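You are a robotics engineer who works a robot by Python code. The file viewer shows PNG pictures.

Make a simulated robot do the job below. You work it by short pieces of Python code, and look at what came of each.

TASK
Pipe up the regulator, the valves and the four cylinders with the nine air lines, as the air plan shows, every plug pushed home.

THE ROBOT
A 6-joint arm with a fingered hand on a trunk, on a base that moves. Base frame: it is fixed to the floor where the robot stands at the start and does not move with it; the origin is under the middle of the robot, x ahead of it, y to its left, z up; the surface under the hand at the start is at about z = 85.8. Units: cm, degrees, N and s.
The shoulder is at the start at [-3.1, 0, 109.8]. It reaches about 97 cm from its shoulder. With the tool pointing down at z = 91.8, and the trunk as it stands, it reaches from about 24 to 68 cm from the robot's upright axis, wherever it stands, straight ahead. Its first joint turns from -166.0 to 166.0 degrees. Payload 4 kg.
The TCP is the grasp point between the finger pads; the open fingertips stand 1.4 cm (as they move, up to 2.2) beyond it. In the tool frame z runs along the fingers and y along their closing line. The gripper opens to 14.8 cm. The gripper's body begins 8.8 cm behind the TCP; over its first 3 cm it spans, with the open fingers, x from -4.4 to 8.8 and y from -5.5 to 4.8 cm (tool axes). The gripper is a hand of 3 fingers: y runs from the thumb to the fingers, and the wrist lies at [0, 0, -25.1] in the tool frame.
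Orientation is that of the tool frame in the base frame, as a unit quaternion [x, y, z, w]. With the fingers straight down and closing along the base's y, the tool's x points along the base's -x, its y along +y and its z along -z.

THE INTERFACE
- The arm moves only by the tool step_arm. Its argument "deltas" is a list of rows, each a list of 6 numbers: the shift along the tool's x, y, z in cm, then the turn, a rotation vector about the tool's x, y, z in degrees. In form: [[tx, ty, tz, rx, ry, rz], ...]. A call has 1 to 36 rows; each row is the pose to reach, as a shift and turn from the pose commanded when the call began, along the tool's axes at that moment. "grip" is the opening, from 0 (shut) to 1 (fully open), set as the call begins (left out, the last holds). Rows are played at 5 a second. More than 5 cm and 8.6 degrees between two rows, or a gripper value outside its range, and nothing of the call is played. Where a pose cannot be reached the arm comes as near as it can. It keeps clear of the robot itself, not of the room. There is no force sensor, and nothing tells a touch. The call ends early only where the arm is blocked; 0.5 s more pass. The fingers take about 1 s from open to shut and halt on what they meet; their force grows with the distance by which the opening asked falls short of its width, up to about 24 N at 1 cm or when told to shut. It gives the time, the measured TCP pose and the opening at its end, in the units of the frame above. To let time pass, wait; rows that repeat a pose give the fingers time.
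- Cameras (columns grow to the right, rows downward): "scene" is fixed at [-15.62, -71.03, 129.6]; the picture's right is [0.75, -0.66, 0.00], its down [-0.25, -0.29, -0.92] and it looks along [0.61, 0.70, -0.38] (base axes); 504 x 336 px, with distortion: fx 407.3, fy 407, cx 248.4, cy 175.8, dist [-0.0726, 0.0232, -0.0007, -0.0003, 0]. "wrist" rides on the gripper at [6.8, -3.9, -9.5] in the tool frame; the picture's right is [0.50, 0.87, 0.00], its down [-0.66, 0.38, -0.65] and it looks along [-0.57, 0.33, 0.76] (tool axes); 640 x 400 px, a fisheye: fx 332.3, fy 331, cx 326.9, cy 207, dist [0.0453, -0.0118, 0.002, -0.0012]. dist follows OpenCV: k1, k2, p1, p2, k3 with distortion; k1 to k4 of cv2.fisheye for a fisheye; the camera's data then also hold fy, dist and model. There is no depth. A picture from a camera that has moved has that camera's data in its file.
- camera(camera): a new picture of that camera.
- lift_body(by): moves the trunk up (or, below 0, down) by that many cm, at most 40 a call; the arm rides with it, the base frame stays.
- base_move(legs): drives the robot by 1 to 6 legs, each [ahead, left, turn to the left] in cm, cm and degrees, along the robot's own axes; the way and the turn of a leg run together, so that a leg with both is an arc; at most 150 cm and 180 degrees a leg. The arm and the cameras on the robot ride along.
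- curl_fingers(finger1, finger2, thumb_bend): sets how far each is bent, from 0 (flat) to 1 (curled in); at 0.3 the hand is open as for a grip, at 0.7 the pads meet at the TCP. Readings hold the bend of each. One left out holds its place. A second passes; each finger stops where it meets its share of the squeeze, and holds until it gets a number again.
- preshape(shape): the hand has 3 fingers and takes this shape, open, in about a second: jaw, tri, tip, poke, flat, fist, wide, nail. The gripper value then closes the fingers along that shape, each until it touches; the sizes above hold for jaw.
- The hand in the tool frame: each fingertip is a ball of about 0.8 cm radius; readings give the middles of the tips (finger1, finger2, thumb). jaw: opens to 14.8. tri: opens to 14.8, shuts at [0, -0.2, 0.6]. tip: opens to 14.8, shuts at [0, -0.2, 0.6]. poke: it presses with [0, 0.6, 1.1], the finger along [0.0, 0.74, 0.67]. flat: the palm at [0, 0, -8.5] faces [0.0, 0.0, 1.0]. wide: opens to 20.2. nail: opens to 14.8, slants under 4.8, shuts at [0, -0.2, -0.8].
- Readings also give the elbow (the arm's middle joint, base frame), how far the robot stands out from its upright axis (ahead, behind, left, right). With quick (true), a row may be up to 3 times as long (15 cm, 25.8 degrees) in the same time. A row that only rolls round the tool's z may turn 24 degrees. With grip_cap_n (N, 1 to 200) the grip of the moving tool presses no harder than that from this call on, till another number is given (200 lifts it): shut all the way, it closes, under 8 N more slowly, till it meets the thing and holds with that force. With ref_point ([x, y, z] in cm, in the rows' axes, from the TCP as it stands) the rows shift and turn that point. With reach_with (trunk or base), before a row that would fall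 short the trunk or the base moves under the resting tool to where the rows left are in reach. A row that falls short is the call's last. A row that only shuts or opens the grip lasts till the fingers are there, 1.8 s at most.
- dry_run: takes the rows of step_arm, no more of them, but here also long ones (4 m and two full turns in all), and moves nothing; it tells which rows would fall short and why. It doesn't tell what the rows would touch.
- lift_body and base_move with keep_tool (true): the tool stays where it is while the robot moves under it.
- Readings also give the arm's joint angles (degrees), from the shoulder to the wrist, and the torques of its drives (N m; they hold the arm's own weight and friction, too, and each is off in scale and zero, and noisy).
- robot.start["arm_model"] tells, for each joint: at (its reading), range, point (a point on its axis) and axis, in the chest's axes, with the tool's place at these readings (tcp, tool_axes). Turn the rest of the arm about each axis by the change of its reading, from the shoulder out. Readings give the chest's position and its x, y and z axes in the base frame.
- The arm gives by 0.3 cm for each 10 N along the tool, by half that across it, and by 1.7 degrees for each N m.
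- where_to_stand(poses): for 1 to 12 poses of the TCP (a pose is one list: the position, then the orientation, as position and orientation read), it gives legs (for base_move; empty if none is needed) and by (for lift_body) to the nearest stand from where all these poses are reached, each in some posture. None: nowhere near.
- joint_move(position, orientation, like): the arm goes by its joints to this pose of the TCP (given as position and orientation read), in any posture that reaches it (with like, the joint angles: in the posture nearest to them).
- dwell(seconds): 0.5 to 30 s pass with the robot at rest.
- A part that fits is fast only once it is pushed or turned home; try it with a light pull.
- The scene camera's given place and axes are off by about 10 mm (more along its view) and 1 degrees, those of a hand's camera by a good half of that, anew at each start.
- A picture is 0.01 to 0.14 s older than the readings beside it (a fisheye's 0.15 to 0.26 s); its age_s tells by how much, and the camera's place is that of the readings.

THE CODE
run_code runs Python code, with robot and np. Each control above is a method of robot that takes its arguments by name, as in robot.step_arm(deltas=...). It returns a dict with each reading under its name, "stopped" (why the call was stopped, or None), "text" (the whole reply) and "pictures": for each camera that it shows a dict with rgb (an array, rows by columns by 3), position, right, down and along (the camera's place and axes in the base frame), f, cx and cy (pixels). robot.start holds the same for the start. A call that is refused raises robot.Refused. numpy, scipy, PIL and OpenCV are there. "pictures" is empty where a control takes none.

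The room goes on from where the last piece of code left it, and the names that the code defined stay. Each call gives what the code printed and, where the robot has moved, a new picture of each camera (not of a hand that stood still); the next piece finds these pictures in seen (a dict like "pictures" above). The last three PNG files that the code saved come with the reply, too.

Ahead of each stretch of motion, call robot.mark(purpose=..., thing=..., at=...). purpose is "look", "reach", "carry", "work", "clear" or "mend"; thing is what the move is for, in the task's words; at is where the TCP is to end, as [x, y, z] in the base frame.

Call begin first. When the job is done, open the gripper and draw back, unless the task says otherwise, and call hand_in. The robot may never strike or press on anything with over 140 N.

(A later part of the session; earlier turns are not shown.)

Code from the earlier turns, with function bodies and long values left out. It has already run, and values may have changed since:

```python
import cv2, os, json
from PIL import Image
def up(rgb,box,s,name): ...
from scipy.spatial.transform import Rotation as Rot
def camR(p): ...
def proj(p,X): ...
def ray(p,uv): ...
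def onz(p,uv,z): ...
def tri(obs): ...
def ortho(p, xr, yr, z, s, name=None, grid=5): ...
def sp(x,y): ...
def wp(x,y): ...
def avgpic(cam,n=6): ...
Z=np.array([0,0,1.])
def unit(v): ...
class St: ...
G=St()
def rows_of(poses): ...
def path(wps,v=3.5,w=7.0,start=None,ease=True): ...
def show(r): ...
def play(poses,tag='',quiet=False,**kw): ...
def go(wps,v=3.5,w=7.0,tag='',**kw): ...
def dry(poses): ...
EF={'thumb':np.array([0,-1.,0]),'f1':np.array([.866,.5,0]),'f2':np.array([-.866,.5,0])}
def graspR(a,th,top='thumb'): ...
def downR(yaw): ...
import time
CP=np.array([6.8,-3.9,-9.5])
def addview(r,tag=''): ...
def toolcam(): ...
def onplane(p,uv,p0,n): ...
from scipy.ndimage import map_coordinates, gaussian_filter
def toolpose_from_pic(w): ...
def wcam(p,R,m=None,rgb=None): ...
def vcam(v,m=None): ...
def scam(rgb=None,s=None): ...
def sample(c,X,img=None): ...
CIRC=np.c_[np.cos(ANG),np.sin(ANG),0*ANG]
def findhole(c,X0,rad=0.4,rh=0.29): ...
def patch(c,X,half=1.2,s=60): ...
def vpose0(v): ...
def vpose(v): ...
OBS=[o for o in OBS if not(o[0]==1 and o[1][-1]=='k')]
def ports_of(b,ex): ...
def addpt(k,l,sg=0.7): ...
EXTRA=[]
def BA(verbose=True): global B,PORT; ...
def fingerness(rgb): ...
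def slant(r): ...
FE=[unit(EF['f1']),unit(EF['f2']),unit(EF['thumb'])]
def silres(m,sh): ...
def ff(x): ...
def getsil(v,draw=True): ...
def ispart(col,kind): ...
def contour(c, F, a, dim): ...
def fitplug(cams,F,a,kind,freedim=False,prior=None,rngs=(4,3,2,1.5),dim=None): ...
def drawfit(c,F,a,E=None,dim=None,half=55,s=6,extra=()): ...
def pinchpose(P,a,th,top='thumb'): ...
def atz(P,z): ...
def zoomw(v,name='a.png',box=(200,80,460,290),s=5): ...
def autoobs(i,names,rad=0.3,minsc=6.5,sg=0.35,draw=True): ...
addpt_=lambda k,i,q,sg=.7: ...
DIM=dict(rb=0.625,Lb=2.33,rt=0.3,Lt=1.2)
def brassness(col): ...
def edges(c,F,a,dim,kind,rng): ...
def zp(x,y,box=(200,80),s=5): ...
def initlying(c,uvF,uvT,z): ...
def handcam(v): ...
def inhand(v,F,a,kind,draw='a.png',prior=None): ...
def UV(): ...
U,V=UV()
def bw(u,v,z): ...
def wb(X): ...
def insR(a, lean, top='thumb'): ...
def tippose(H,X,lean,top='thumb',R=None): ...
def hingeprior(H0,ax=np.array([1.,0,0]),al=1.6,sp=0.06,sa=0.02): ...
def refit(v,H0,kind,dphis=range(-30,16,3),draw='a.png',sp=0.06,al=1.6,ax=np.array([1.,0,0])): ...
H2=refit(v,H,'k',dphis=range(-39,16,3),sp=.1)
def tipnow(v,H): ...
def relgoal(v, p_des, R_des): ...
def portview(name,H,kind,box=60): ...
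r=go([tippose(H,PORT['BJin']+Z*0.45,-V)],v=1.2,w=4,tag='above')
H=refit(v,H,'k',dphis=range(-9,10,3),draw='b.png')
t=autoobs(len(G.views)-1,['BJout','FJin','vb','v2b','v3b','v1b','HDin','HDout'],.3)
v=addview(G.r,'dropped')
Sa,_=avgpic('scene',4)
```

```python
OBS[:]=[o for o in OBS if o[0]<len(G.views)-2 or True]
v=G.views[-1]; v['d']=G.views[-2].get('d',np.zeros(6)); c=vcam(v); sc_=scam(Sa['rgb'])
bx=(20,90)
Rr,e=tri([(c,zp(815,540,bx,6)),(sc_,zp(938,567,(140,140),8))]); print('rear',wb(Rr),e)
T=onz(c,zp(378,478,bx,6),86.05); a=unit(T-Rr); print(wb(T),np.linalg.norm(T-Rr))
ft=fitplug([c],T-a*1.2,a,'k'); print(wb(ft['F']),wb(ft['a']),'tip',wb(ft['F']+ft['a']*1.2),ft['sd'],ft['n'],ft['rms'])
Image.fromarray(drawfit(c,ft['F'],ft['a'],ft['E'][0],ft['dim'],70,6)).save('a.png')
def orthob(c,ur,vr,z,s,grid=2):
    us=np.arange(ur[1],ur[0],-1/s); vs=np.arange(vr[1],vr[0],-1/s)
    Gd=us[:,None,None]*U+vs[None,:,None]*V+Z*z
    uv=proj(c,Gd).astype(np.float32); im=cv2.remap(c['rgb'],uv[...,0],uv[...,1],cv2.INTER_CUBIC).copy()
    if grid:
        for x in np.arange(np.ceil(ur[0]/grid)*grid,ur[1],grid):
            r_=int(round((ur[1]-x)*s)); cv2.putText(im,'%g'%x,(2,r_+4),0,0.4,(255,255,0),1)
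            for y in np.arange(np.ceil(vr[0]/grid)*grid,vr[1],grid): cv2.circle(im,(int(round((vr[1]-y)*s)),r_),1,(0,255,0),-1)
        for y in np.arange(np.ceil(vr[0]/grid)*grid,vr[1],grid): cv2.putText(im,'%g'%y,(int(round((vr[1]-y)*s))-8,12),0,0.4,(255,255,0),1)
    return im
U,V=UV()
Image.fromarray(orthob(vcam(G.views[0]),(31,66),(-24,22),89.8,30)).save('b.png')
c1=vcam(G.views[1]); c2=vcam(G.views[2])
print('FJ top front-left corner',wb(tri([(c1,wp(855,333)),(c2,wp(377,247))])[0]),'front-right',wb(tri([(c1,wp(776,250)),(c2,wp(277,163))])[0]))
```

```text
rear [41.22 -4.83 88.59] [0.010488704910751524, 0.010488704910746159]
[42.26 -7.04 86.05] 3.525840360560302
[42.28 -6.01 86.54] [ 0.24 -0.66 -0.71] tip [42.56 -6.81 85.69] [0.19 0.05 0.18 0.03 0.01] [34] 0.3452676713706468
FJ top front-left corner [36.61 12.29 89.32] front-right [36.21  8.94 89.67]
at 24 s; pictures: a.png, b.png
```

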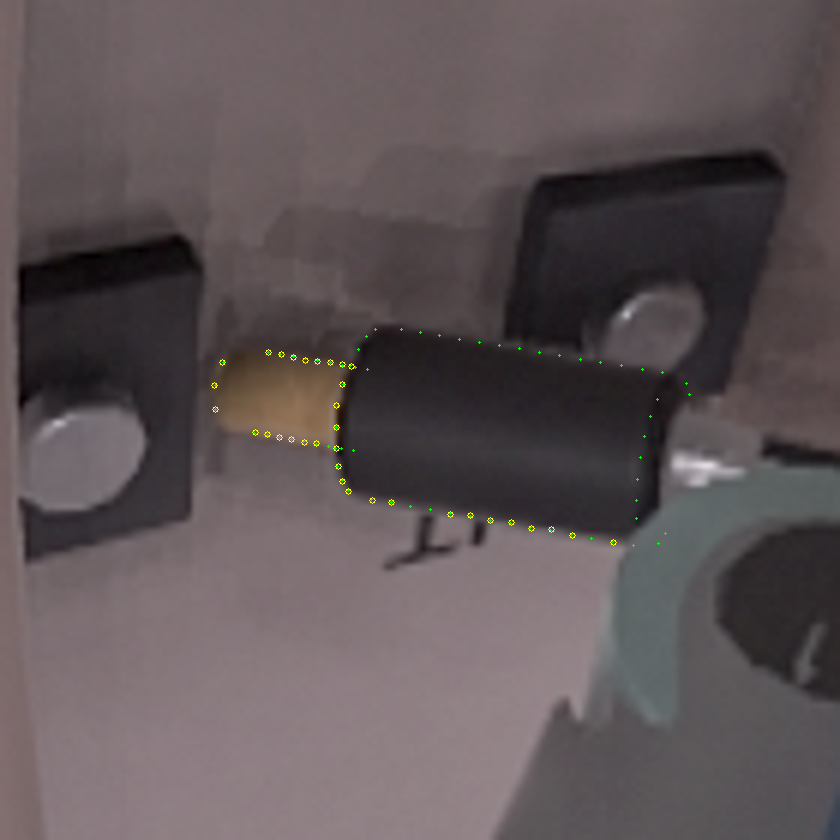

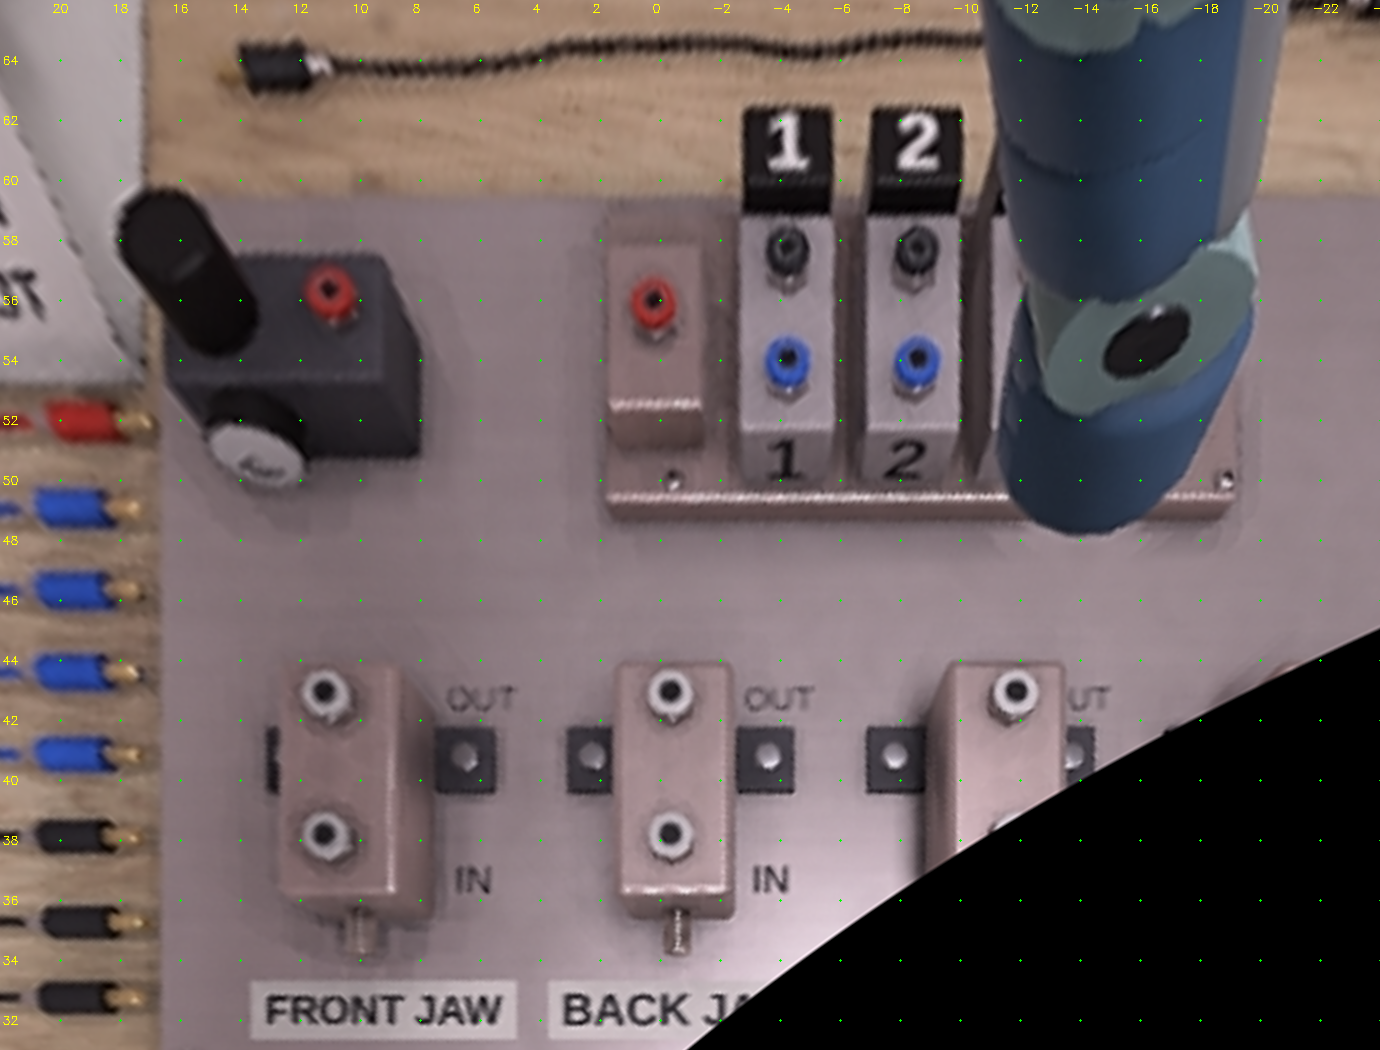

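```python
robot.mark(purpose='mend',thing='black air line, first plug: pick it up again',at=list(map(float,np.round(bw(41.4,-6,89),1))))
aD=unit(T-Rr); FD=T-aD*1.2
hd=unit([aD[0],aD[1],0]); hd2=unit(hd-V*1.0)
r=go([(G.p+Z*2.5,G.R),pinchpose(FD-aD*1.6+Z*6,hd2,5)],v=2.5,tag='overdrop')
r=robot.curl_fingers(finger1=0.625,finger2=0.625,thumb_bend=0.85); show(r); v=addview(r,'curled')
up(v['w']['rgb'],(0,0,640,400),2.5,'a.png'); up(v['s']['rgb'],(160,110,320,250),7,'b.png')
```

```text
t 26.2 pos [40.11, -12.81, 94.74] err [0.11 0.08 0.  ] rot err [-0.05  0.25  0.28] gap 0.01 stopped None
  tips [[1.03, 0.61, 0.74], [-1.05, 0.63, 0.74], [0.08, -0.45, 0.29]] bend [0.68, 0.67, 0.72] 
  q [14.6, 14.8, 0.0, 114.3, -3.9, 41.1, -104.5] tau [0.67, -15.47, -0.02, -5.72, -0.11, -0.13, 0.05]
t 27.4 pos [40.08, -12.79, 94.74] err [0.08 0.1  0.  ] rot err [0.06 0.26 0.28] gap 1.38 stopped None
  tips [[2.05, 1.12, 0.63], [-1.95, 1.14, 0.61], [0.01, 1.67, -1.47]] bend [0.62, 0.62, 0.9] 
  q [14.6, 14.7, 0.0, 114.3, -3.9, 41.1, -104.5] tau [0.58, -15.83, -0.19, -5.87, -0.1, -0.06, 0.04]
at 27 s; pictures: scene, wrist, a.png, b.png
```

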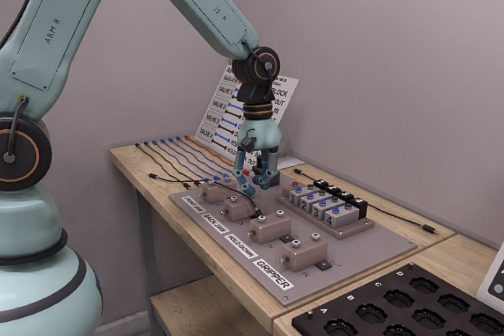

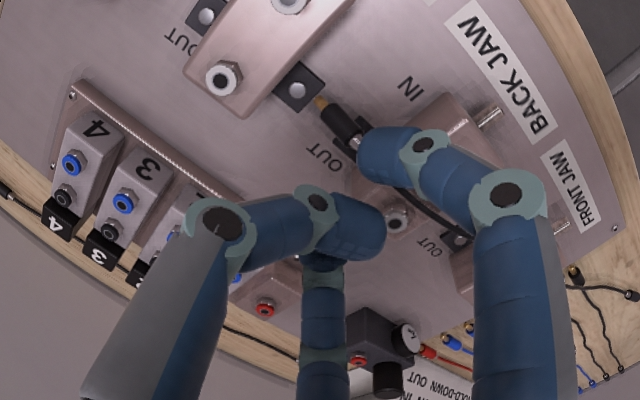

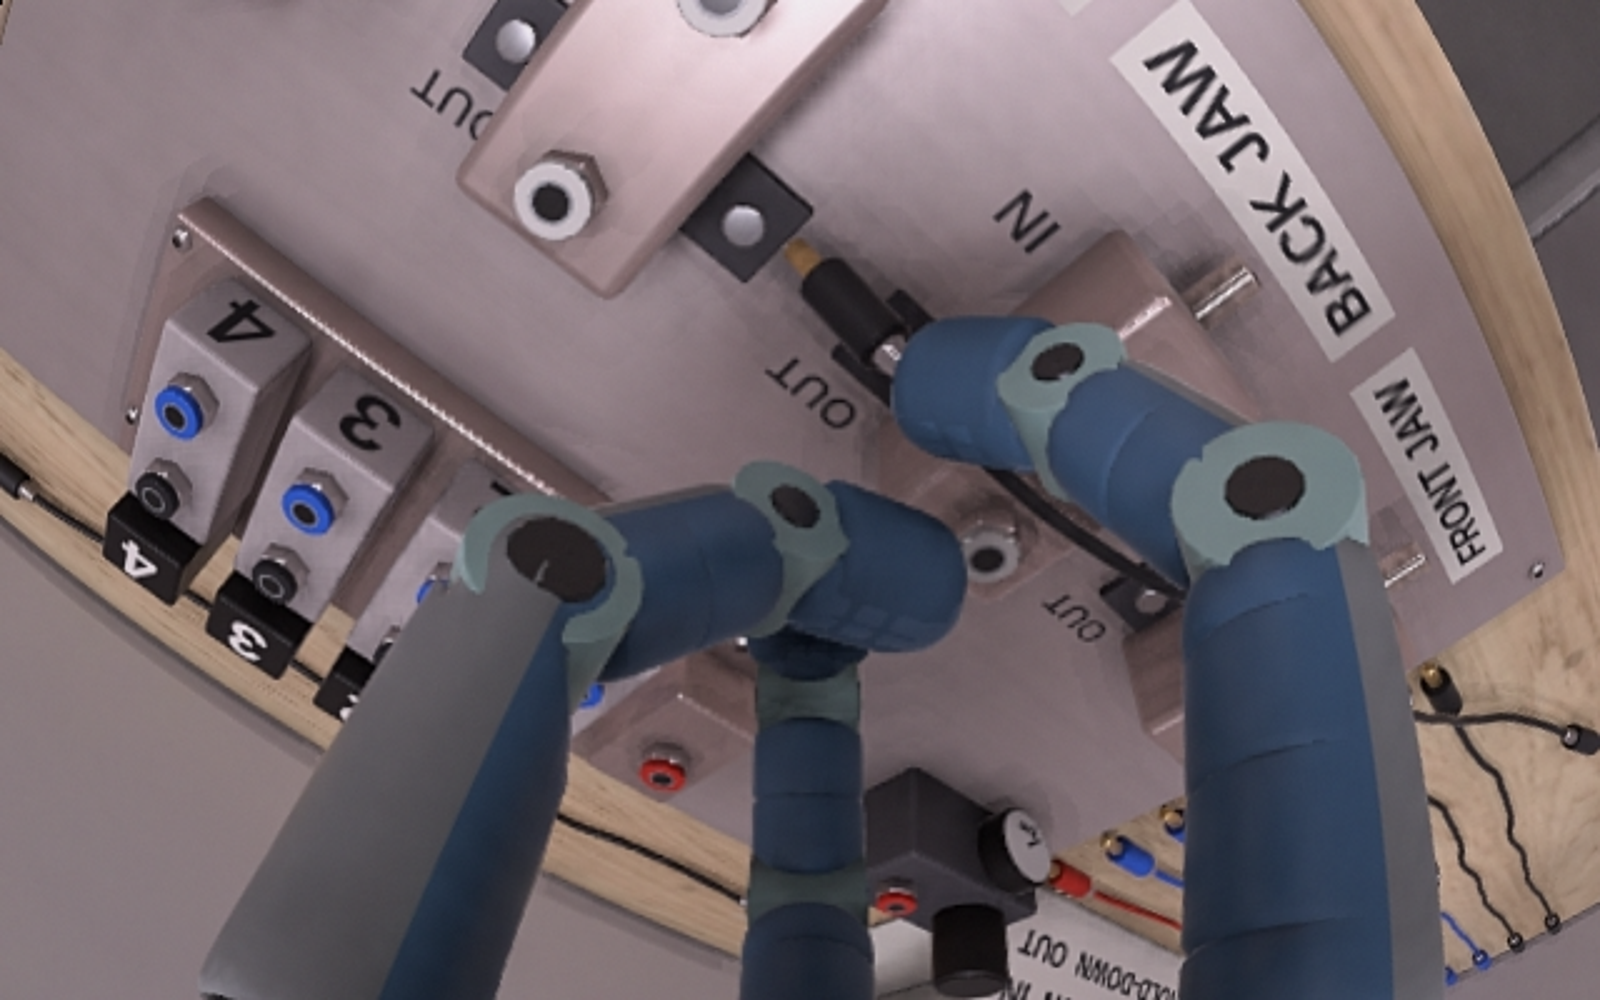

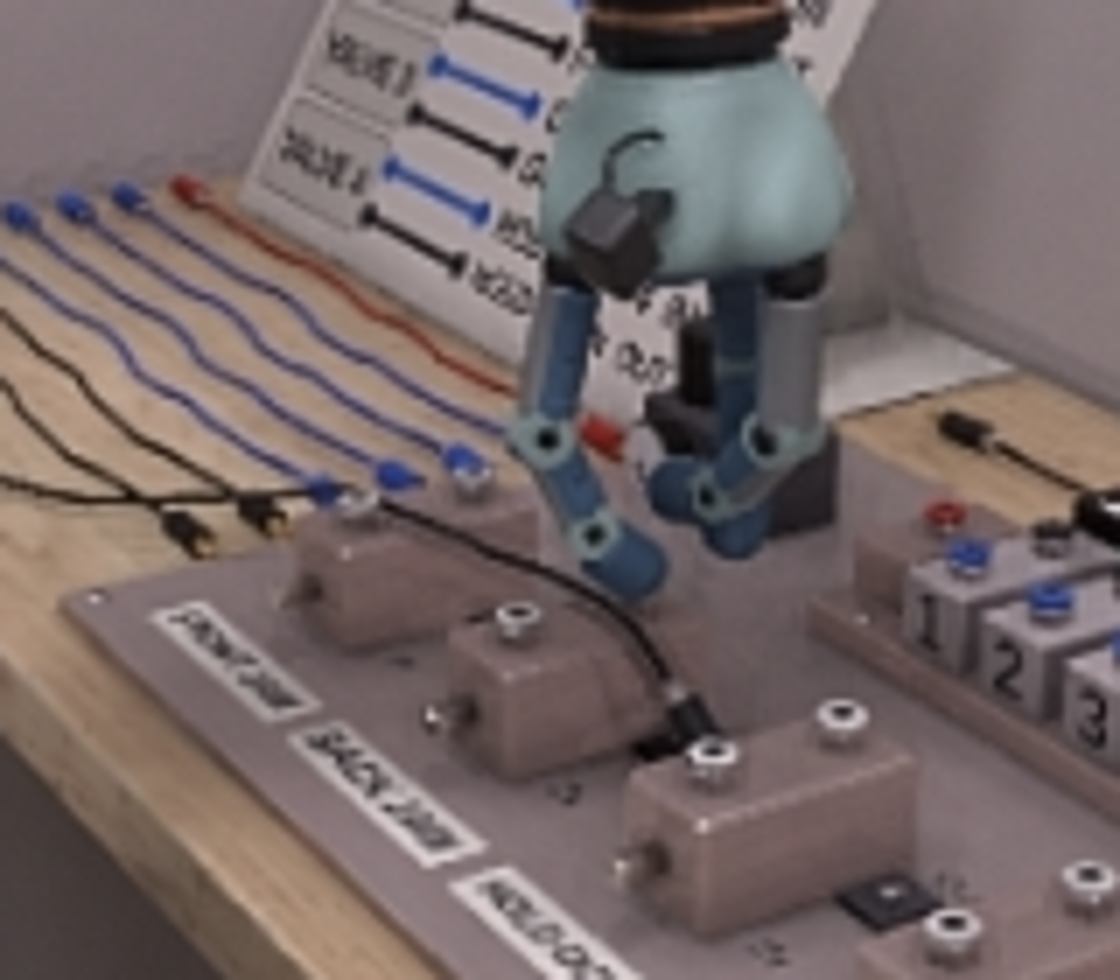

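```python
i=len(G.views)-1; iD=i-2
print([ (j,vv['tag']) for j,vv in enumerate(G.views)][-6:])
def findblack(c,X0,rad=0.25):
    img=c['rgb'].astype(float).mean(-1); best=np.array(X0,float)
    for rr,st in ((rad,0.03),(0.04,0.005)):
        g=np.arange(-rr,rr+1e-9,st); C=np.stack(np.meshgrid(g,g,[0],indexing='ij'),-1).reshape(-1,3)+best
        a=sample(c,C[:,None]+CIRC*0.34,img); b=sample(c,C[:,None]+CIRC*0.17,img); d=sample(c,C[:,None]+CIRC*0.52,img)
        sc=np.sqrt(np.clip(np.minimum(a-b,a-d),0,None)+1).mean(1); best=C[np.argmax(sc)]
    return best,proj(c,best),sc.max()
def autoobs(i,names,rad=0.3,minsc=6.5,sg=0.35,minel=15):
    c=vcam(G.views[i]); tiles=[]
    OBS[:]=[o for o in OBS if not(o[0]==i and o[1] in names)]
    for k in names:
        X0=PORT[k]; uv0=proj(c,X0)
        if not(8<uv0[0]<632 and 8<uv0[1]<392) or (X0-c['position'])@c['along']<0: continue
        el=np.degrees(np.arcsin(unit(c['position']-X0)[2])); D=np.linalg.norm(c['position']-X0)
        if el<minel: continue
        if k[-1]=='k': X,uv,sc=findblack(c,X0,min(rad,.25)); ok=sc>2.3 and D<24
        else: X,uv,sc=findhole(c,X0,rad); ok=sc>minsc
        ok=ok and np.abs(X-X0).max()<rad
        if ok: OBS.append((i,k,uv,(sg if k[-1]!='k' else .5)*max(1,12/D)))
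        t=patch(c,X); t=(255*(t/255.)**.7).astype(np.uint8); cv2.circle(t,(72,72),int(.29*60),(0,255,0) if ok else (255,0,0),1); cv2.putText(t,'%s %.1f %d'%(k,sc,el),(2,12),0,.45,(255,255,0)); tiles.append(t[:144,:144])
    if not tiles: return np.zeros((144,144*9,3),np.uint8)
    while len(tiles)%9: tiles.append(tiles[0]*0)
    return np.vstack([np.hstack(tiles[j:j+9]) for j in range(0,len(tiles),9)])
ALLP=[k+s for k in ['FJ','BJ','HD','GR'] for s in ['in','out']]+['v%d%s'%(j,s) for j in range(1,5) for s in 'bk']+['reg','vb']
t=autoobs(i,['HDout','BJout','v3b','v4b','v3k','v4k','vb','reg'],.4); Image.fromarray(t).save('b.png')
BA(); U,V=UV()
iD=[j for j,vv in enumerate(G.views) if vv['tag']=='dropped'][0]; G.views[iD]['d']=G.views[iD-1]['d']
cs=[vcam(G.views[iD]),vcam(G.views[i])]
ft=fitplug(cs,FD,aD,'k'); print(wb(ft['F']),wb(ft['a']),'tip',wb(ft['F']+ft['a']*1.2),ft['sd'],ft['n'],ft['rms'])
Image.fromarray(np.hstack([drawfit(c,ft['F'],ft['a'],e,None,55,6) for c,e in zip(cs,ft['E'])])).save('a.png')
ch=wcam(np.zeros(3),Rot.identity())
for nm,e,w_,pts in [('thumb',EF['thumb'],1.05,[(162,466),(230,259),(362,486),(622,414),(558,557),(793,505)]),('f1',EF['f1'],0.95,[(1458,472),(1382,258),(1265,487),(1056,360),(1224,496),(1016,380),(1176,508),(983,388)])]:
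    n=unit(np.cross(Z,e)); n*=np.sign(n@CP)
    print(nm,[tuple(np.round([onplane(ch,wp(*q),n*w_,n)@unit(e),onplane(ch,wp(*q),n*w_,n)[2]],2)) for q in pts])
```

```text
[(14, 'thumb'), (15, 'thumb2'), (16, 'above'), (17, 'dropped'), (18, 'overdrop'), (19, 'curled')]
cost 18.4898365377584 231 
mount [-0.25  0.23  0.32 -0.11 -0.04 -0.2 ] sd [0.05 0.04 0.06 0.08 0.1  0.1 ] 
scene [ 0.5   0.25 -0.49  0.41 -0.51 -0.36] 
board [ -9.52  39.21   4.36  90.76   4.61  11.21  51.83 -12.99  90.83   3.59   4.19] sd [0.1  0.06 0.03 0.04 0.02 0.02 0.08 0.05 0.05 0.07 0.02]
{'reg': [56.65, 1.32, 90.64], 'vb': [54.92, -9.04, 90.23], 'corner': [32.41, 13.98, 85.5], 'screw': [33.38, 12.76, 85.82], 'b1tip': [45.34, 12.93, 85.52], 'b2tip': [48.31, 12.45, 85.71], 'k1tip': [36.21, 14.33, 85.59]}
0 [-0.03  0.03  0.05  0.03  0.02 -0.03] max px (0.73, 'screw')
1 [ 0.06  0.02 -0.04  0.02 -0.04  0.04] max px (0.81, 'b1tip')
2 [-0.09 -0.02  0.   -0.1   0.11  0.1 ] max px (0.68, 'corner')
3 [ 0.05 -0.02  0.12 -0.06 -0.04  0.01] max px (1.03, 'corner')
12 [-0.01  0.02 -0.    0.01  0.01  0.05] max px (0.12, 'reg')
13 [ 0.04 -0.01 -0.02  0.01  0.   -0.05] max px (0.14, 'FJin')
15 [-0.01 -0.03 -0.    0.02 -0.01 -0.02] max px (0.15, 'BJin')
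16 [-0.01 -0.   -0.02  0.01  0.01 -0.01] max px (0.03, 'HDout')
19 [-0.    0.02 -0.04  0.07 -0.01 -0.05] max px (0.22, 'v3b')
[41.75 -6.32 87.06] [ 0.26 -0.64 -0.72] tip [42.07 -7.09 86.2 ] [0.01 0.01 0.01 0.02 0.  ] [27, 17] 0.4176133241486133
thumb [(np.float64(6.63), np.float64(-4.75)), (np.float64(7.79), np.float64(-1.78)), (np.float64(5.02), np.float64(-4.04)), (np.float64(2.99), np.float64(-1.5)), (np.float64(3.16), np.float64(-3.93)), (np.float64(0.79), np.float64(-1.78))]
f1 [(np.float64(6.71), np.float64(-4.75)), (np.float64(7.83), np.float64(-1.6)), (np.float64(5.17), np.float64(-4.03)), (np.float64(3.92), np.float64(-0.88)), (np.float64(4.81), np.float64(-3.94)), (np.float64(3.39), np.float64(-0.93)), (np.float64(4.37), np.float64(-3.84)), (np.float64(2.98), np.float64(-0.79))]
at 27 s; pictures: b.png, a.png
```

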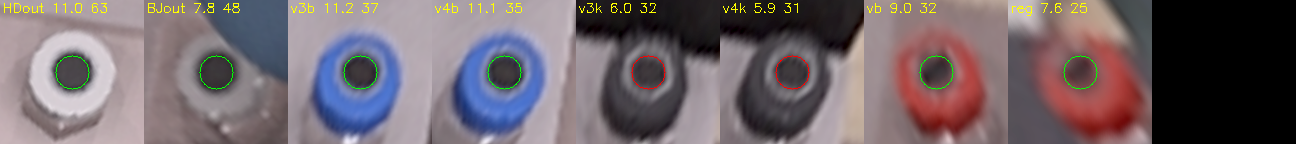

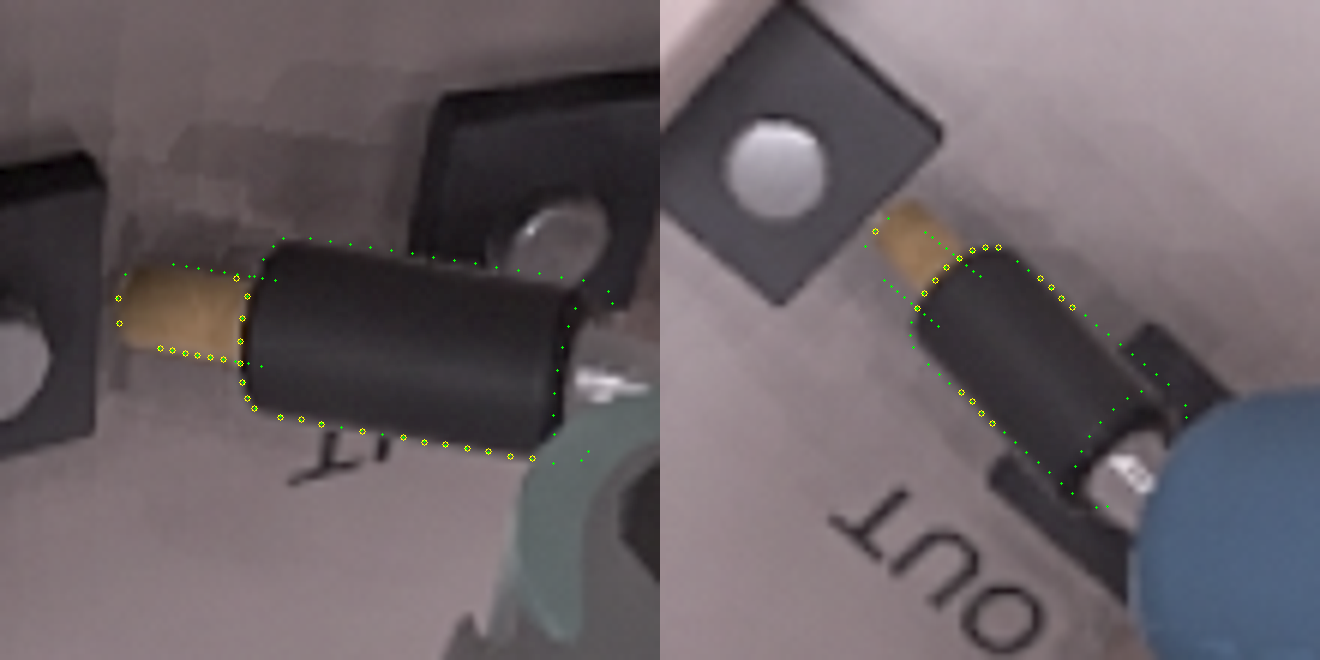

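```python
import inspect
def edges(c,F,a,dim,kind,rng):
    P,T,L=contour(c,F,a,dim); uv=proj(c,P); t=proj(c,P+T*.01)-uv; t/=np.linalg.norm(t,axis=1)[:,None]; nn=np.c_[t[:,1],-t[:,0]]
    ins=proj(c,np.array([l[2] for l in L])); nn*=np.sign(np.einsum('ij,ij->i',uv-ins,nn))[:,None]
    s=np.arange(-rng-3,rng+3.01,.1); pts=uv[:,None]+s[None,:,None]*nn[:,None]
    if '_f' not in c or c['_f'][0] is not c['rgb']: c['_f']=(c['rgb'],[np.ascontiguousarray(c['rgb'][...,k].astype(float)) for k in range(3)])
    col=np.stack([map_coordinates(im,[pts[...,1],pts[...,0]],order=1,mode='nearest') for im in c['_f'][1]],-1)
    out=[]
    for i,l in enumerate(L):
        if l[1]=='inner': continue
        if not(2<uv[i,0]<637 and 2<uv[i,1]<397): continue
        sc=s[6:-6]; idx=np.arange(len(sc))+6
        ci=col[i,np.clip(idx-17,0,len(s)-1)]; co=col[i,np.clip(idx+20,0,len(s)-1)]
        if l[0]=='body':
            g=np.linalg.norm(col[i,12:]-col[i,:-12],axis=1); thr=8
            ok=ispart(ci,kind)&((co.sum(-1)>ci.sum(-1)+25) if kind=='k' else ~ispart(co,kind))
        else:
            y=col[i,:,0]*.6+col[i,:,1]*.4-col[i,:,2]; g=np.clip(y[:-12]-y[12:],0,None); ok=(brassness(ci)>.2)&(brassness(co)<brassness(ci)-.08)&(fingerness(co)<.1); thr=5
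        ok&=np.abs(sc)<=rng
        gg=g*ok*np.exp(-.5*(sc/(rng*.9))**2); k=np.argmax(gg)
        if gg[k]<thr or k<3 or k>len(g)-4 or g[k]<0.93*g[max(k-4,0):k+5].max(): continue
        fo=fingerness(co[k]); fin=0.17<fo<0.55 and l[0]=='body'
        lo,hi=max(k-9,0),min(k+10,len(g)); ww=np.clip(g[lo:hi]-.6*g[k],0,None); sk=(ww*sc[lo:hi]).sum()/ww.sum()
        out.append((i,uv[i]+sk*nn[i],nn[i],(0.35 if l[0]=='body' else 0.6)*(3 if fin else 1)))
    return out
ft=fitplug(cs[1:],ft['F'],ft['a'],'k',prior=lambda F,a:((F+a*1.2)[2]-86.03)/.05,rngs=(5,4,3,2)); print(wb(ft['F']),wb(ft['a']),'tip',wb(ft['F']+ft['a']*1.2),ft['sd'],ft['n'],ft['rms'])
Image.fromarray(drawfit(cs[1],ft['F'],ft['a'],ft['E'][0],None,55,7)).save('a.png')
# clearance model
def chain(r):
    if r=='curl': return [(3.5,-9.3),(3.16,-3.93),(0.79,-1.78),(-1.67,-1.47)]
    rr=[1.4,1.76,2.3,3.03,8.2]
    return [(3.5,-9.3),(np.interp(r,rr,[4.37,4.81,5.17,5.5,6.7]),np.interp(r,rr,[-3.84,-3.94,-4.03,-4.15,-4.75])),(np.interp(r,rr,[2.98,3.39,3.92,4.45,7.9]),np.interp(r,rr,[-.79,-.9,-.9,-.95,-1.6])),(r,0.6)]
def handsph(rs):
    S=[];N=[]
    for nm,e,r in zip(['f1','f2','th'],FE,rs):
        ch=[e*a+Z*b for a,b in chain(r)]
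        for j,(ra,rb) in enumerate([(1.25,1.2),(1.15,1.05),(1.05,0.85)]):
            for t in np.linspace(0,1,5): S.append(np.r_[ch[j]*(1-t)+ch[j+1]*t,ra*(1-t)+rb*t]); N.append('%s.%d'%(nm,j))
        for z in (-10.3,-12,-13.6): S.append(np.r_[e*3.3+Z*z,1.8]); N.append('palm')
    for z in (-12,-15,-18,-21): S.append([0,0,z,3.4]); N.append('body')
    S.append([0,0,-25,5.5]); N.append('wrist'); S.append(np.r_[CP+[.5,-.3,-.7],2.0]); N.append('cam')
    return np.array(S),N
DONE=[]
def obstacles():
    bx=[]; 
    for k in ['FJ','BJ','HD','GR']:
        vv=wb(PORT[k+'in'])[1]; bx.append((k,[36.1,vv-1.9,85],[43.9,vv+1.9,89.72])); bx.append((k+'foot',[40.6,vv-4.6,85],[43.2,vv+4.6,86.3])); bx.append((k+'rod',[34.2,vv-.45,87.3],[36.1,vv+.45,88.2]))
    for j in range(1,5):
        vv=wb(PORT['v%db'%j])[1]; bx.append(('V%d'%j,[51.7,vv-1.55,85],[58.9,vv+1.55,89.82])); bx.append(('sol%d'%j,[58.7,vv-1.45,85],[61.3,vv+1.45,90.9]))
    bx+=[('VB',[52.8,-1.4,85],[58.6,1.8,89.25]),('base',[50.9,-20.2,85],[61.5,1.9,87.1]),('REG',[53.3,8.9,85],[57.6,16.5,89.7]),('knob',[54,13,89],[57,16,94]),('gauge',[51.8,12,86.3],[53.4,15.6,89.7]),('board',[29.5,-30.3,84],[63.3,19.2,85.8]),('table',[22.5,-32,80],[73,66,85.0]),('wall',[WALL,-200,0],[200,200,300])]
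    for k in ALLP:
        q=wb(PORT[k]); bx.append(('c_'+k,q-[.6,.6,1.0],q+[.6,.6,0]))
        if k in DONE: bx.append(('P_'+k,q-[.55,.55,0],q+[.55,.55,2.33])); bx.append(('P_'+k,q-[.35,.35,0],q+[.35,.35,3.2]))
    return bx
WALL=73.0
def clearance(p,R,rs,skip=(),n=4):
    S,N=handsph(rs); X=p+R.apply(S[:,:3]); Xb=np.c_[X@U,X@V,X[:,2]]; out={}
    for nm,lo,hi in obstacles():
        if nm in skip: continue
        d=np.maximum(np.array(lo)-Xb,Xb-np.array(hi)); ds=np.linalg.norm(np.clip(d,0,None),axis=1)+np.minimum(d.max(1),0)-S[:,3]
        j=np.argmin(ds); 
        if nm not in out or ds[j]<out[nm][0]: out[nm]=(round(float(ds[j]),2),N[j],nm)
    return sorted(out.values())[:n]
PINF=np.array([0,0.72,0.7])
def plugpose(F,a,phi,roll,al=1.6,up=0.0):
    a=unit(a); n=unit(Z-a*a[2]); n=Rot.from_rotvec(a*np.radians(roll)).apply(n); f=np.radians(phi)
    z=a*np.cos(f)-n*np.sin(f); e=a*np.sin(f)+n*np.cos(f); R=Rot.from_matrix(np.c_[np.cross(-e,z),-e,z])
    return F-a*al+n*up-R.apply(PINF),R
for phi in (30,35,40,45):
    for roll in (-20,-10,0,10,20):
        p,R=plugpose(ft['F'],ft['a'],phi,roll); print(phi,roll,clearance(p,R,[2.05,2.05,'curl'],n=3))
```

```text
[41.88 -6.22 86.43] [ 0.15 -0.69 -0.71] tip [42.07 -7.05 85.58] [0.04 0.02 0.12 0.02 0.01] [51] 1.5466582216377567
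30 -20 [(-0.94, 'f2.1', 'BJ'), (0.01, 'f2.2', 'BJfoot'), (0.35, 'f2.1', 'c_BJout')]
30 -10 [(-0.59, 'f2.1', 'BJ'), (0.21, 'f2.2', 'BJfoot'), (0.6, 'f2.1', 'c_BJout')]
30 0 [(-0.32, 'f2.1', 'BJ'), (0.43, 'f2.2', 'BJfoot'), (0.88, 'f2.1', 'c_BJout')]
30 10 [(-0.14, 'f1.1', 'BJ'), (0.45, 'f1.2', 'BJfoot'), (0.67, 'f1.0', 'c_BJin')]
30 20 [(-0.85, 'f1.1', 'BJ'), (0.2, 'f1.0', 'c_BJin'), (0.24, 'f1.2', 'BJfoot')]
35 -20 [(-0.85, 'f2.1', 'BJ'), (0.03, 'f2.2', 'BJfoot'), (0.49, 'f2.1', 'c_BJout')]
35 -10 [(-0.48, 'f2.1', 'BJ'), (0.24, 'f2.2', 'BJfoot'), (0.74, 'f2.2', 'board')]
35 0 [(-0.21, 'f2.1', 'BJ'), (0.46, 'f2.2', 'BJfoot'), (0.95, 'f1.2', 'board')]
35 10 [(0.11, 'f2.1', 'BJ'), (0.47, 'f1.2', 'BJfoot'), (0.74, 'f1.2', 'board')]
35 20 [(-0.5, 'f1.1', 'BJ'), (0.27, 'f1.2', 'BJfoot'), (0.53, 'f1.2', 'board')]
40 -20 [(-0.74, 'f2.1', 'BJ'), (0.06, 'f2.2', 'BJfoot'), (0.56, 'f2.2', 'board')]
40 -10 [(-0.36, 'f2.1', 'BJ'), (0.27, 'f2.2', 'BJfoot'), (0.77, 'f2.2', 'board')]
40 0 [(-0.07, 'f2.1', 'BJ'), (0.49, 'f2.2', 'BJfoot'), (0.98, 'f1.2', 'board')]
40 10 [(0.3, 'f2.1', 'BJ'), (0.5, 'f1.2', 'BJfoot'), (0.77, 'f1.2', 'board')]
40 20 [(-0.13, 'f1.1', 'BJ'), (0.29, 'f1.2', 'BJfoot'), (0.56, 'f1.2', 'board')]
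45 -20 [(-0.61, 'f2.1', 'BJ'), (0.09, 'f2.2', 'BJfoot'), (0.59, 'f2.2', 'board')]
45 -10 [(-0.23, 'f2.1', 'BJ'), (0.29, 'f2.2', 'BJfoot'), (0.79, 'f2.2', 'board')]
45 0 [(0.1, 'f2.1', 'BJ'), (0.51, 'f2.2', 'BJfoot'), (1.01, 'f1.2', 'board')]
45 10 [(0.48, 'f2.1', 'BJ'), (0.52, 'f1.2', 'BJfoot'), (0.79, 'f1.2', 'board')]
45 20 [(0.21, 'f1.1', 'BJ'), (0.32, 'f1.2', 'BJfoot'), (0.59, 'f1.2', 'board')]
at 27 s; pictures: a.png
```

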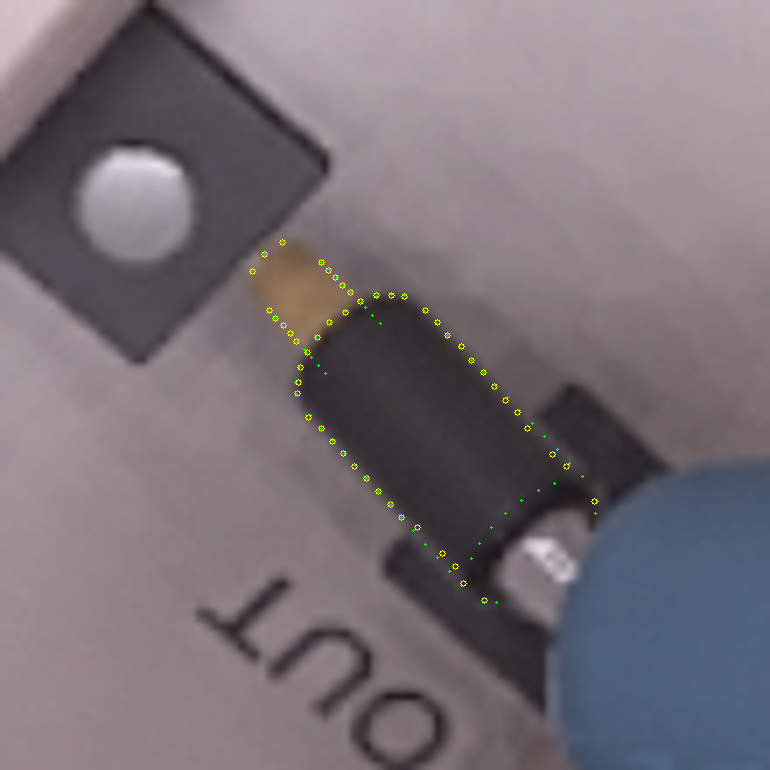

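```python
ft=fitplug(cs[1:],ft['F'],ft['a'],'k',prior=lambda F,a:np.repeat(((F+a*1.2)[2]-85.98)/.03,8),rngs=(3,2)); print(wb(ft['F']),wb(ft['a']),ft['rms'])
p,R=plugpose(ft['F'],ft['a'],38,8,up=0.0); print(clearance(p,R,[2.3,2.3,'curl']))
r=go([(p+Z*2.5,R),(p+Z*0.3,R)],v=2,tag='d')
v=G.views[-1]; c=vcam(v)
f2=fitplug([c],ft['F'],ft['a'],'k',prior=lambda F,a:np.repeat(((F+a*1.2)[2]-85.98)/.05,4)); print(wb(f2['F']),wb(f2['a']),f2['rms'],f2['n'])
f3=fitplug([cs[1],c],f2['F'],f2['a'],'k'); print(wb(f3['F']),wb(f3['a']),f3['rms'],f3['n'])
Image.fromarray(drawfit(c,f2['F'],f2['a'],f2['E'][0],None,70,6)).save('a.png')
```

```text
[41.75 -6.3  86.83] [ 0.16 -0.68 -0.71] 1.2182538261660865
[(0.16, 'f2.1', 'BJ'), (1.05, 'f1.2', 'BJfoot'), (1.17, 'f1.2', 'board'), (1.43, 'f2.1', 'c_BJout')]
t 28.7 pos [39.91, -12.63, 89.04] err [-0.05 -0.01  0.  ] rot err [-0.22  0.24 -0.08] gap 1.62 stopped None
  tips [[2.05, 1.12, 0.63], [-1.95, 1.14, 0.61], [0.0, 1.74, -1.74]] bend [0.62, 0.62, 0.86] 
  q [13.7, 18.8, 0.0, 121.2, -8.1, 25.1, -94.1] tau [0.77, -16.29, 0.07, -4.7, -0.19, -0.23, 0.03]
[41.98 -6.25 86.48] [ 0.13 -0.72 -0.68] 1.8152525864029725 [53]
[41.79 -6.29 86.76] [ 0.15 -0.68 -0.71] 1.2708862544169979 [44, 51]
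at 29 s; pictures: scene, wrist, a.png
```

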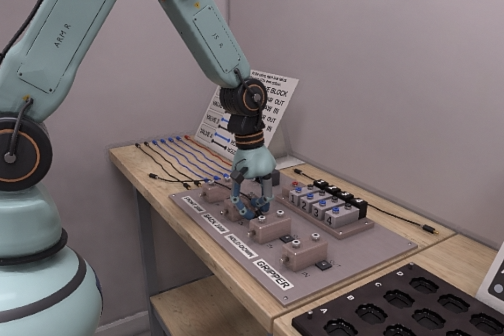

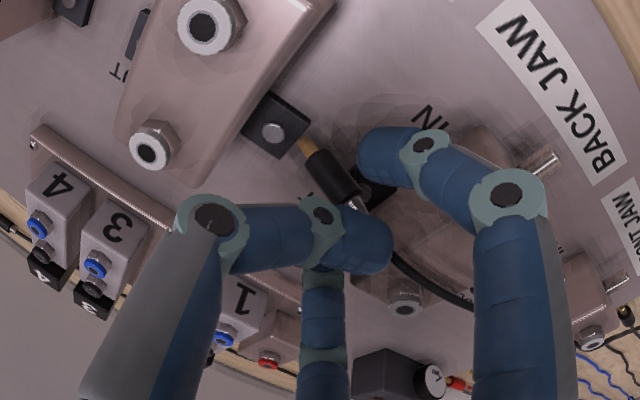

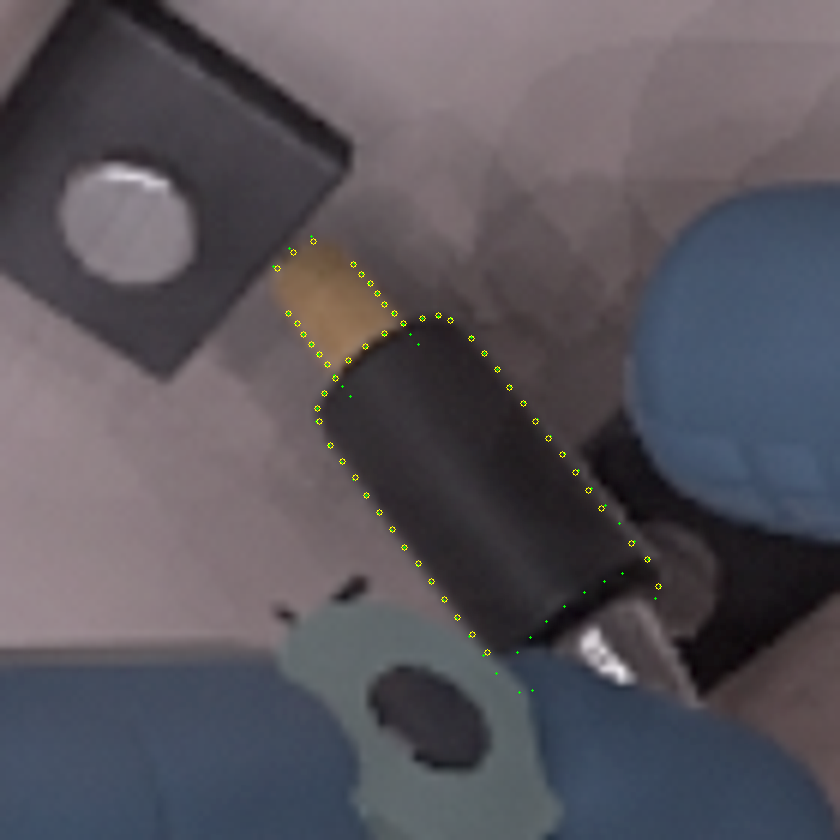

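```python
i=len(G.views)-1
t=autoobs(i,['HDout','HDin','v3b','v4b','vb','v1b','FJin'],.4); BA(False); U,V=UV()
def zscan(i,j,ur,vr):
    out=[]
    for z in np.arange(85.0,86.3,.05):
        a=orthob(vcam(G.views[i]),ur,vr,z,20,0).mean(-1); b=orthob(vcam(G.views[j]),ur,vr,z,20,0).mean(-1)
        a=gaussian_filter(a,2)-gaussian_filter(a,12); b=gaussian_filter(b,2)-gaussian_filter(b,12)
        out.append((round(float(np.corrcoef(a.ravel(),b.ravel())[0,1]),3),round(float(z),2)))
    return max(out)
print(zscan(19,i,(30.5,33.5),(-4,3)),zscan(12,i,(30.5,33.5),(-4,3)),zscan(0,2,(30.5,33.5),(8,15)),zscan(0,3,(30.5,33.5),(8,15)),zscan(19,13,(36,38.5),(-6,-3.5)),zscan(0,13,(36,38.5),(-6,-3.5)))
c=vcam(G.views[i]); f2=fitplug([c],f2['F'],f2['a'],'k'); print(wb(f2['F']),wb(f2['a']),f2['rms'],f2['n'])
f3=fitplug([vcam(G.views[19]),c],f2['F'],f2['a'],'k'); print(wb(f3['F']),wb(f3['a']),f3['rms'],f3['n'])
p,R=vpose(G.views[i]); print(R.inv().apply(f2['F']-f2['a']*1.6-p),R.inv().apply(f2['a']))
```

```text
(0.979, 85.8) (0.965, 85.75) (0.584, 85.7) (0.658, 85.75) (0.956, 85.8) (0.98, 85.8)
[42.14 -6.17 86.2 ] [ 0.14 -0.71 -0.69] 0.6036974616217909 [54]
[41.83 -6.27 86.67] [ 0.15 -0.68 -0.72] 1.183600473800135 [47, 50]
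[-0.35  0.89  1.66] [ 0.02 -0.64  0.77]
at 29 s; pictures: none, as the robot has not moved
```

```python
def fd(ft): return {k:round(float(x),3) for k,x in ft['dim'].items()}
f3=fitplug([vcam(G.views[19]),c],f3['F'],f3['a'],'k',True); print('19+20',wb(f3['F']),wb(f3['a']),fd(f3),f3['rms'],f3['n'])
f4=fitplug([c],f3['F'],f3['a'],'k',True,prior=lambda F,a:np.repeat(((F+a*1.2)[2]-85.98)/.02,8)); print('20 on board',wb(f4['F']),wb(f4['a']),fd(f4),f4['rms'],f4['n'])
f5=fitplug([vcam(G.views[17])],f3['F'],aD,'k',True,prior=lambda F,a:np.repeat(((F+a*1.2)[2]-85.98)/.02,8)); print('17 on board',wb(f5['F']),wb(f5['a']),fd(f5),f5['rms'],f5['n'])
for j,F_,a_ in ((12,[.03,-.25,2.13],[-.02,-.7,.72]),(13,[.06,-.4,2.03],[-.02,-.77,.63]),(11,[.03,-.17,2.17],[-.03,-.59,.81])):
    f6=fitplug([handcam(G.views[j])],F_,a_,'k',True,prior=lambda F,a:np.repeat([(F-a*1.6)[0]/.02,a[0]/.02],8)); print(j,'in hand',f6['F'],f6['a'],fd(f6),f6['sd'][5:],round(f6['rms'],2),f6['n'])
for j,F_,a_ in ((3,[36.31,15.35,85.6],[-.15,-.99,0]),(4,[34.46,15.6,85.6],[-.29,-.96,0]),(5,[34.28,15.81,85.6],[-.31,-.95,0])):
    f6=fitplug([vcam(G.views[j])],F_,a_,'k',True,prior=lambda F,a:np.repeat([(F[2]-85.6)/.02,a[2]/.005],8)); print(j,'on table',f6['F'],f6['a'],fd(f6),f6['sd'][5:],round(f6['rms'],2),f6['n'])
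```

```text
19+20 [41.78 -6.32 86.75] [ 0.14 -0.72 -0.68] {'rb': 0.595, 'Lb': 2.28, 'rt': 0.286, 'Lt': 1.116} 0.6964294067055783 [51, 53]
20 on board [41.75 -6.35 86.78] [ 0.12 -0.73 -0.67] {'rb': 0.593, 'Lb': 2.273, 'rt': 0.286, 'Lt': 1.083} 0.41536802948998286 [54]
17 on board [41.82 -6.21 86.79] [ 0.19 -0.71 -0.67] {'rb': 0.777, 'Lb': 2.045, 'rt': 0.451, 'Lt': 1.093} 0.49613363754028583 [29]
12 in hand [-0.   -0.25  2.23] [-0.   -0.72  0.69] {'rb': 0.636, 'Lb': 2.363, 'rt': 0.292, 'Lt': 1.177} [0.01 0.01 0.01 0.02] 0.4 [45]
13 in hand [-0.01 -0.37  2.15] [-0.   -0.79  0.62] {'rb': 0.637, 'Lb': 2.362, 'rt': 0.303, 'Lt': 1.197} [0.01 0.01 0.01 0.03] 0.37 [45]
11 in hand [-0.   -0.17  2.28] [-0.   -0.63  0.77] {'rb': 0.639, 'Lb': 2.228, 'rt': 0.293, 'Lt': 1.152} [0.01 0.02 0.01 0.04] 0.82 [42]
3 on table [36.4  15.35 85.6 ] [-0.14 -0.99 -0.  ] {'rb': 0.624, 'Lb': 2.346, 'rt': 0.29, 'Lt': 1.177} [0.   0.01 0.01 0.02] 0.32 [58]
4 on table [34.53 15.62 85.6 ] [-0.28 -0.96  0.  ] {'rb': 0.622, 'Lb': 2.312, 'rt': 0.292, 'Lt': 1.165} [0.   0.01 0.01 0.03] 0.43 [55]
5 on table [34.34 15.82 85.6 ] [-0.3  -0.95  0.  ] {'rb': 0.623, 'Lb': 2.318, 'rt': 0.287, 'Lt': 1.121} [0.   0.01 0.01 0.03] 0.63 [46]
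at 29 s; pictures: none, as the robot has not moved
```

```python
BA()
def zscan(i,j,ur,vr,zs=np.arange(84.4,86.3,.05),s1=1.5,s2=8):
    out=[]
    for z in zs:
        a=orthob(vcam(G.views[i]),ur,vr,z,20,0).mean(-1); b=orthob(vcam(G.views[j]),ur,vr,z,20,0).mean(-1)
        a=gaussian_filter(a,s1)-gaussian_filter(a,s2); b=gaussian_filter(b,s1)-gaussian_filter(b,s2)
        out.append((round(float(np.corrcoef(a.ravel(),b.ravel())[0,1]),3),round(float(z),2)))
    return max(out)
ims=[orthob(vcam(G.views[j]),(22,40),(16,36),85.1,26) for j in (0,2,3,4,5,12)]
Image.fromarray(np.vstack([np.hstack(ims[:3]),np.hstack(ims[3:])])).save('a.png')
zoomw(G.views[20],'b.png',(240,90,420,270),6)
```

```text
cost 20.299431294260103 251 
mount [-0.25  0.23  0.32 -0.12 -0.05 -0.2 ] sd [0.05 0.04 0.05 0.07 0.1  0.09] 
scene [ 0.48  0.26 -0.48  0.4  -0.51 -0.36] 
board [ -9.51  39.21   4.36  90.76   4.61  11.21  51.84 -12.98  90.84   3.6    4.19] sd [0.1  0.06 0.03 0.04 0.01 0.02 0.07 0.05 0.05 0.07 0.01]
{'reg': [56.66, 1.32, 90.64], 'vb': [54.93, -9.04, 90.24], 'corner': [32.41, 13.98, 85.5], 'screw': [33.38, 12.76, 85.81], 'b1tip': [45.34, 12.93, 85.52], 'b2tip': [48.32, 12.45, 85.72], 'k1tip': [36.21, 14.33, 85.59]}
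0 [-0.03  0.02  0.05  0.03  0.01 -0.03] max px (0.73, 'screw')
1 [ 0.06  0.02 -0.04  0.01 -0.04  0.03] max px (0.81, 'b1tip')
2 [-0.09 -0.02  0.   -0.11  0.09  0.1 ] max px (0.68, 'corner')
3 [ 0.05 -0.02  0.12 -0.06 -0.05  0.01] max px (1.05, 'corner')
12 [-0.01  0.02 -0.    0.01  0.01  0.05] max px (0.12, 'v1b')
13 [ 0.04 -0.01 -0.02  0.   -0.01 -0.06] max px (0.15, 'vb')
15 [-0.01 -0.03 -0.    0.01 -0.02 -0.02] max px (0.15, 'BJin')
16 [-0.01 -0.   -0.02  0.01  0.01 -0.01] max px (0.02, 'HDout')
19 [ 0.    0.02 -0.04  0.06 -0.02 -0.07] max px (0.23, 'v3b')
20 [-0.01  0.01 -0.01  0.03  0.05  0.01] max px (0.44, 'HDin')
at 29 s; pictures: a.png, b.png
```

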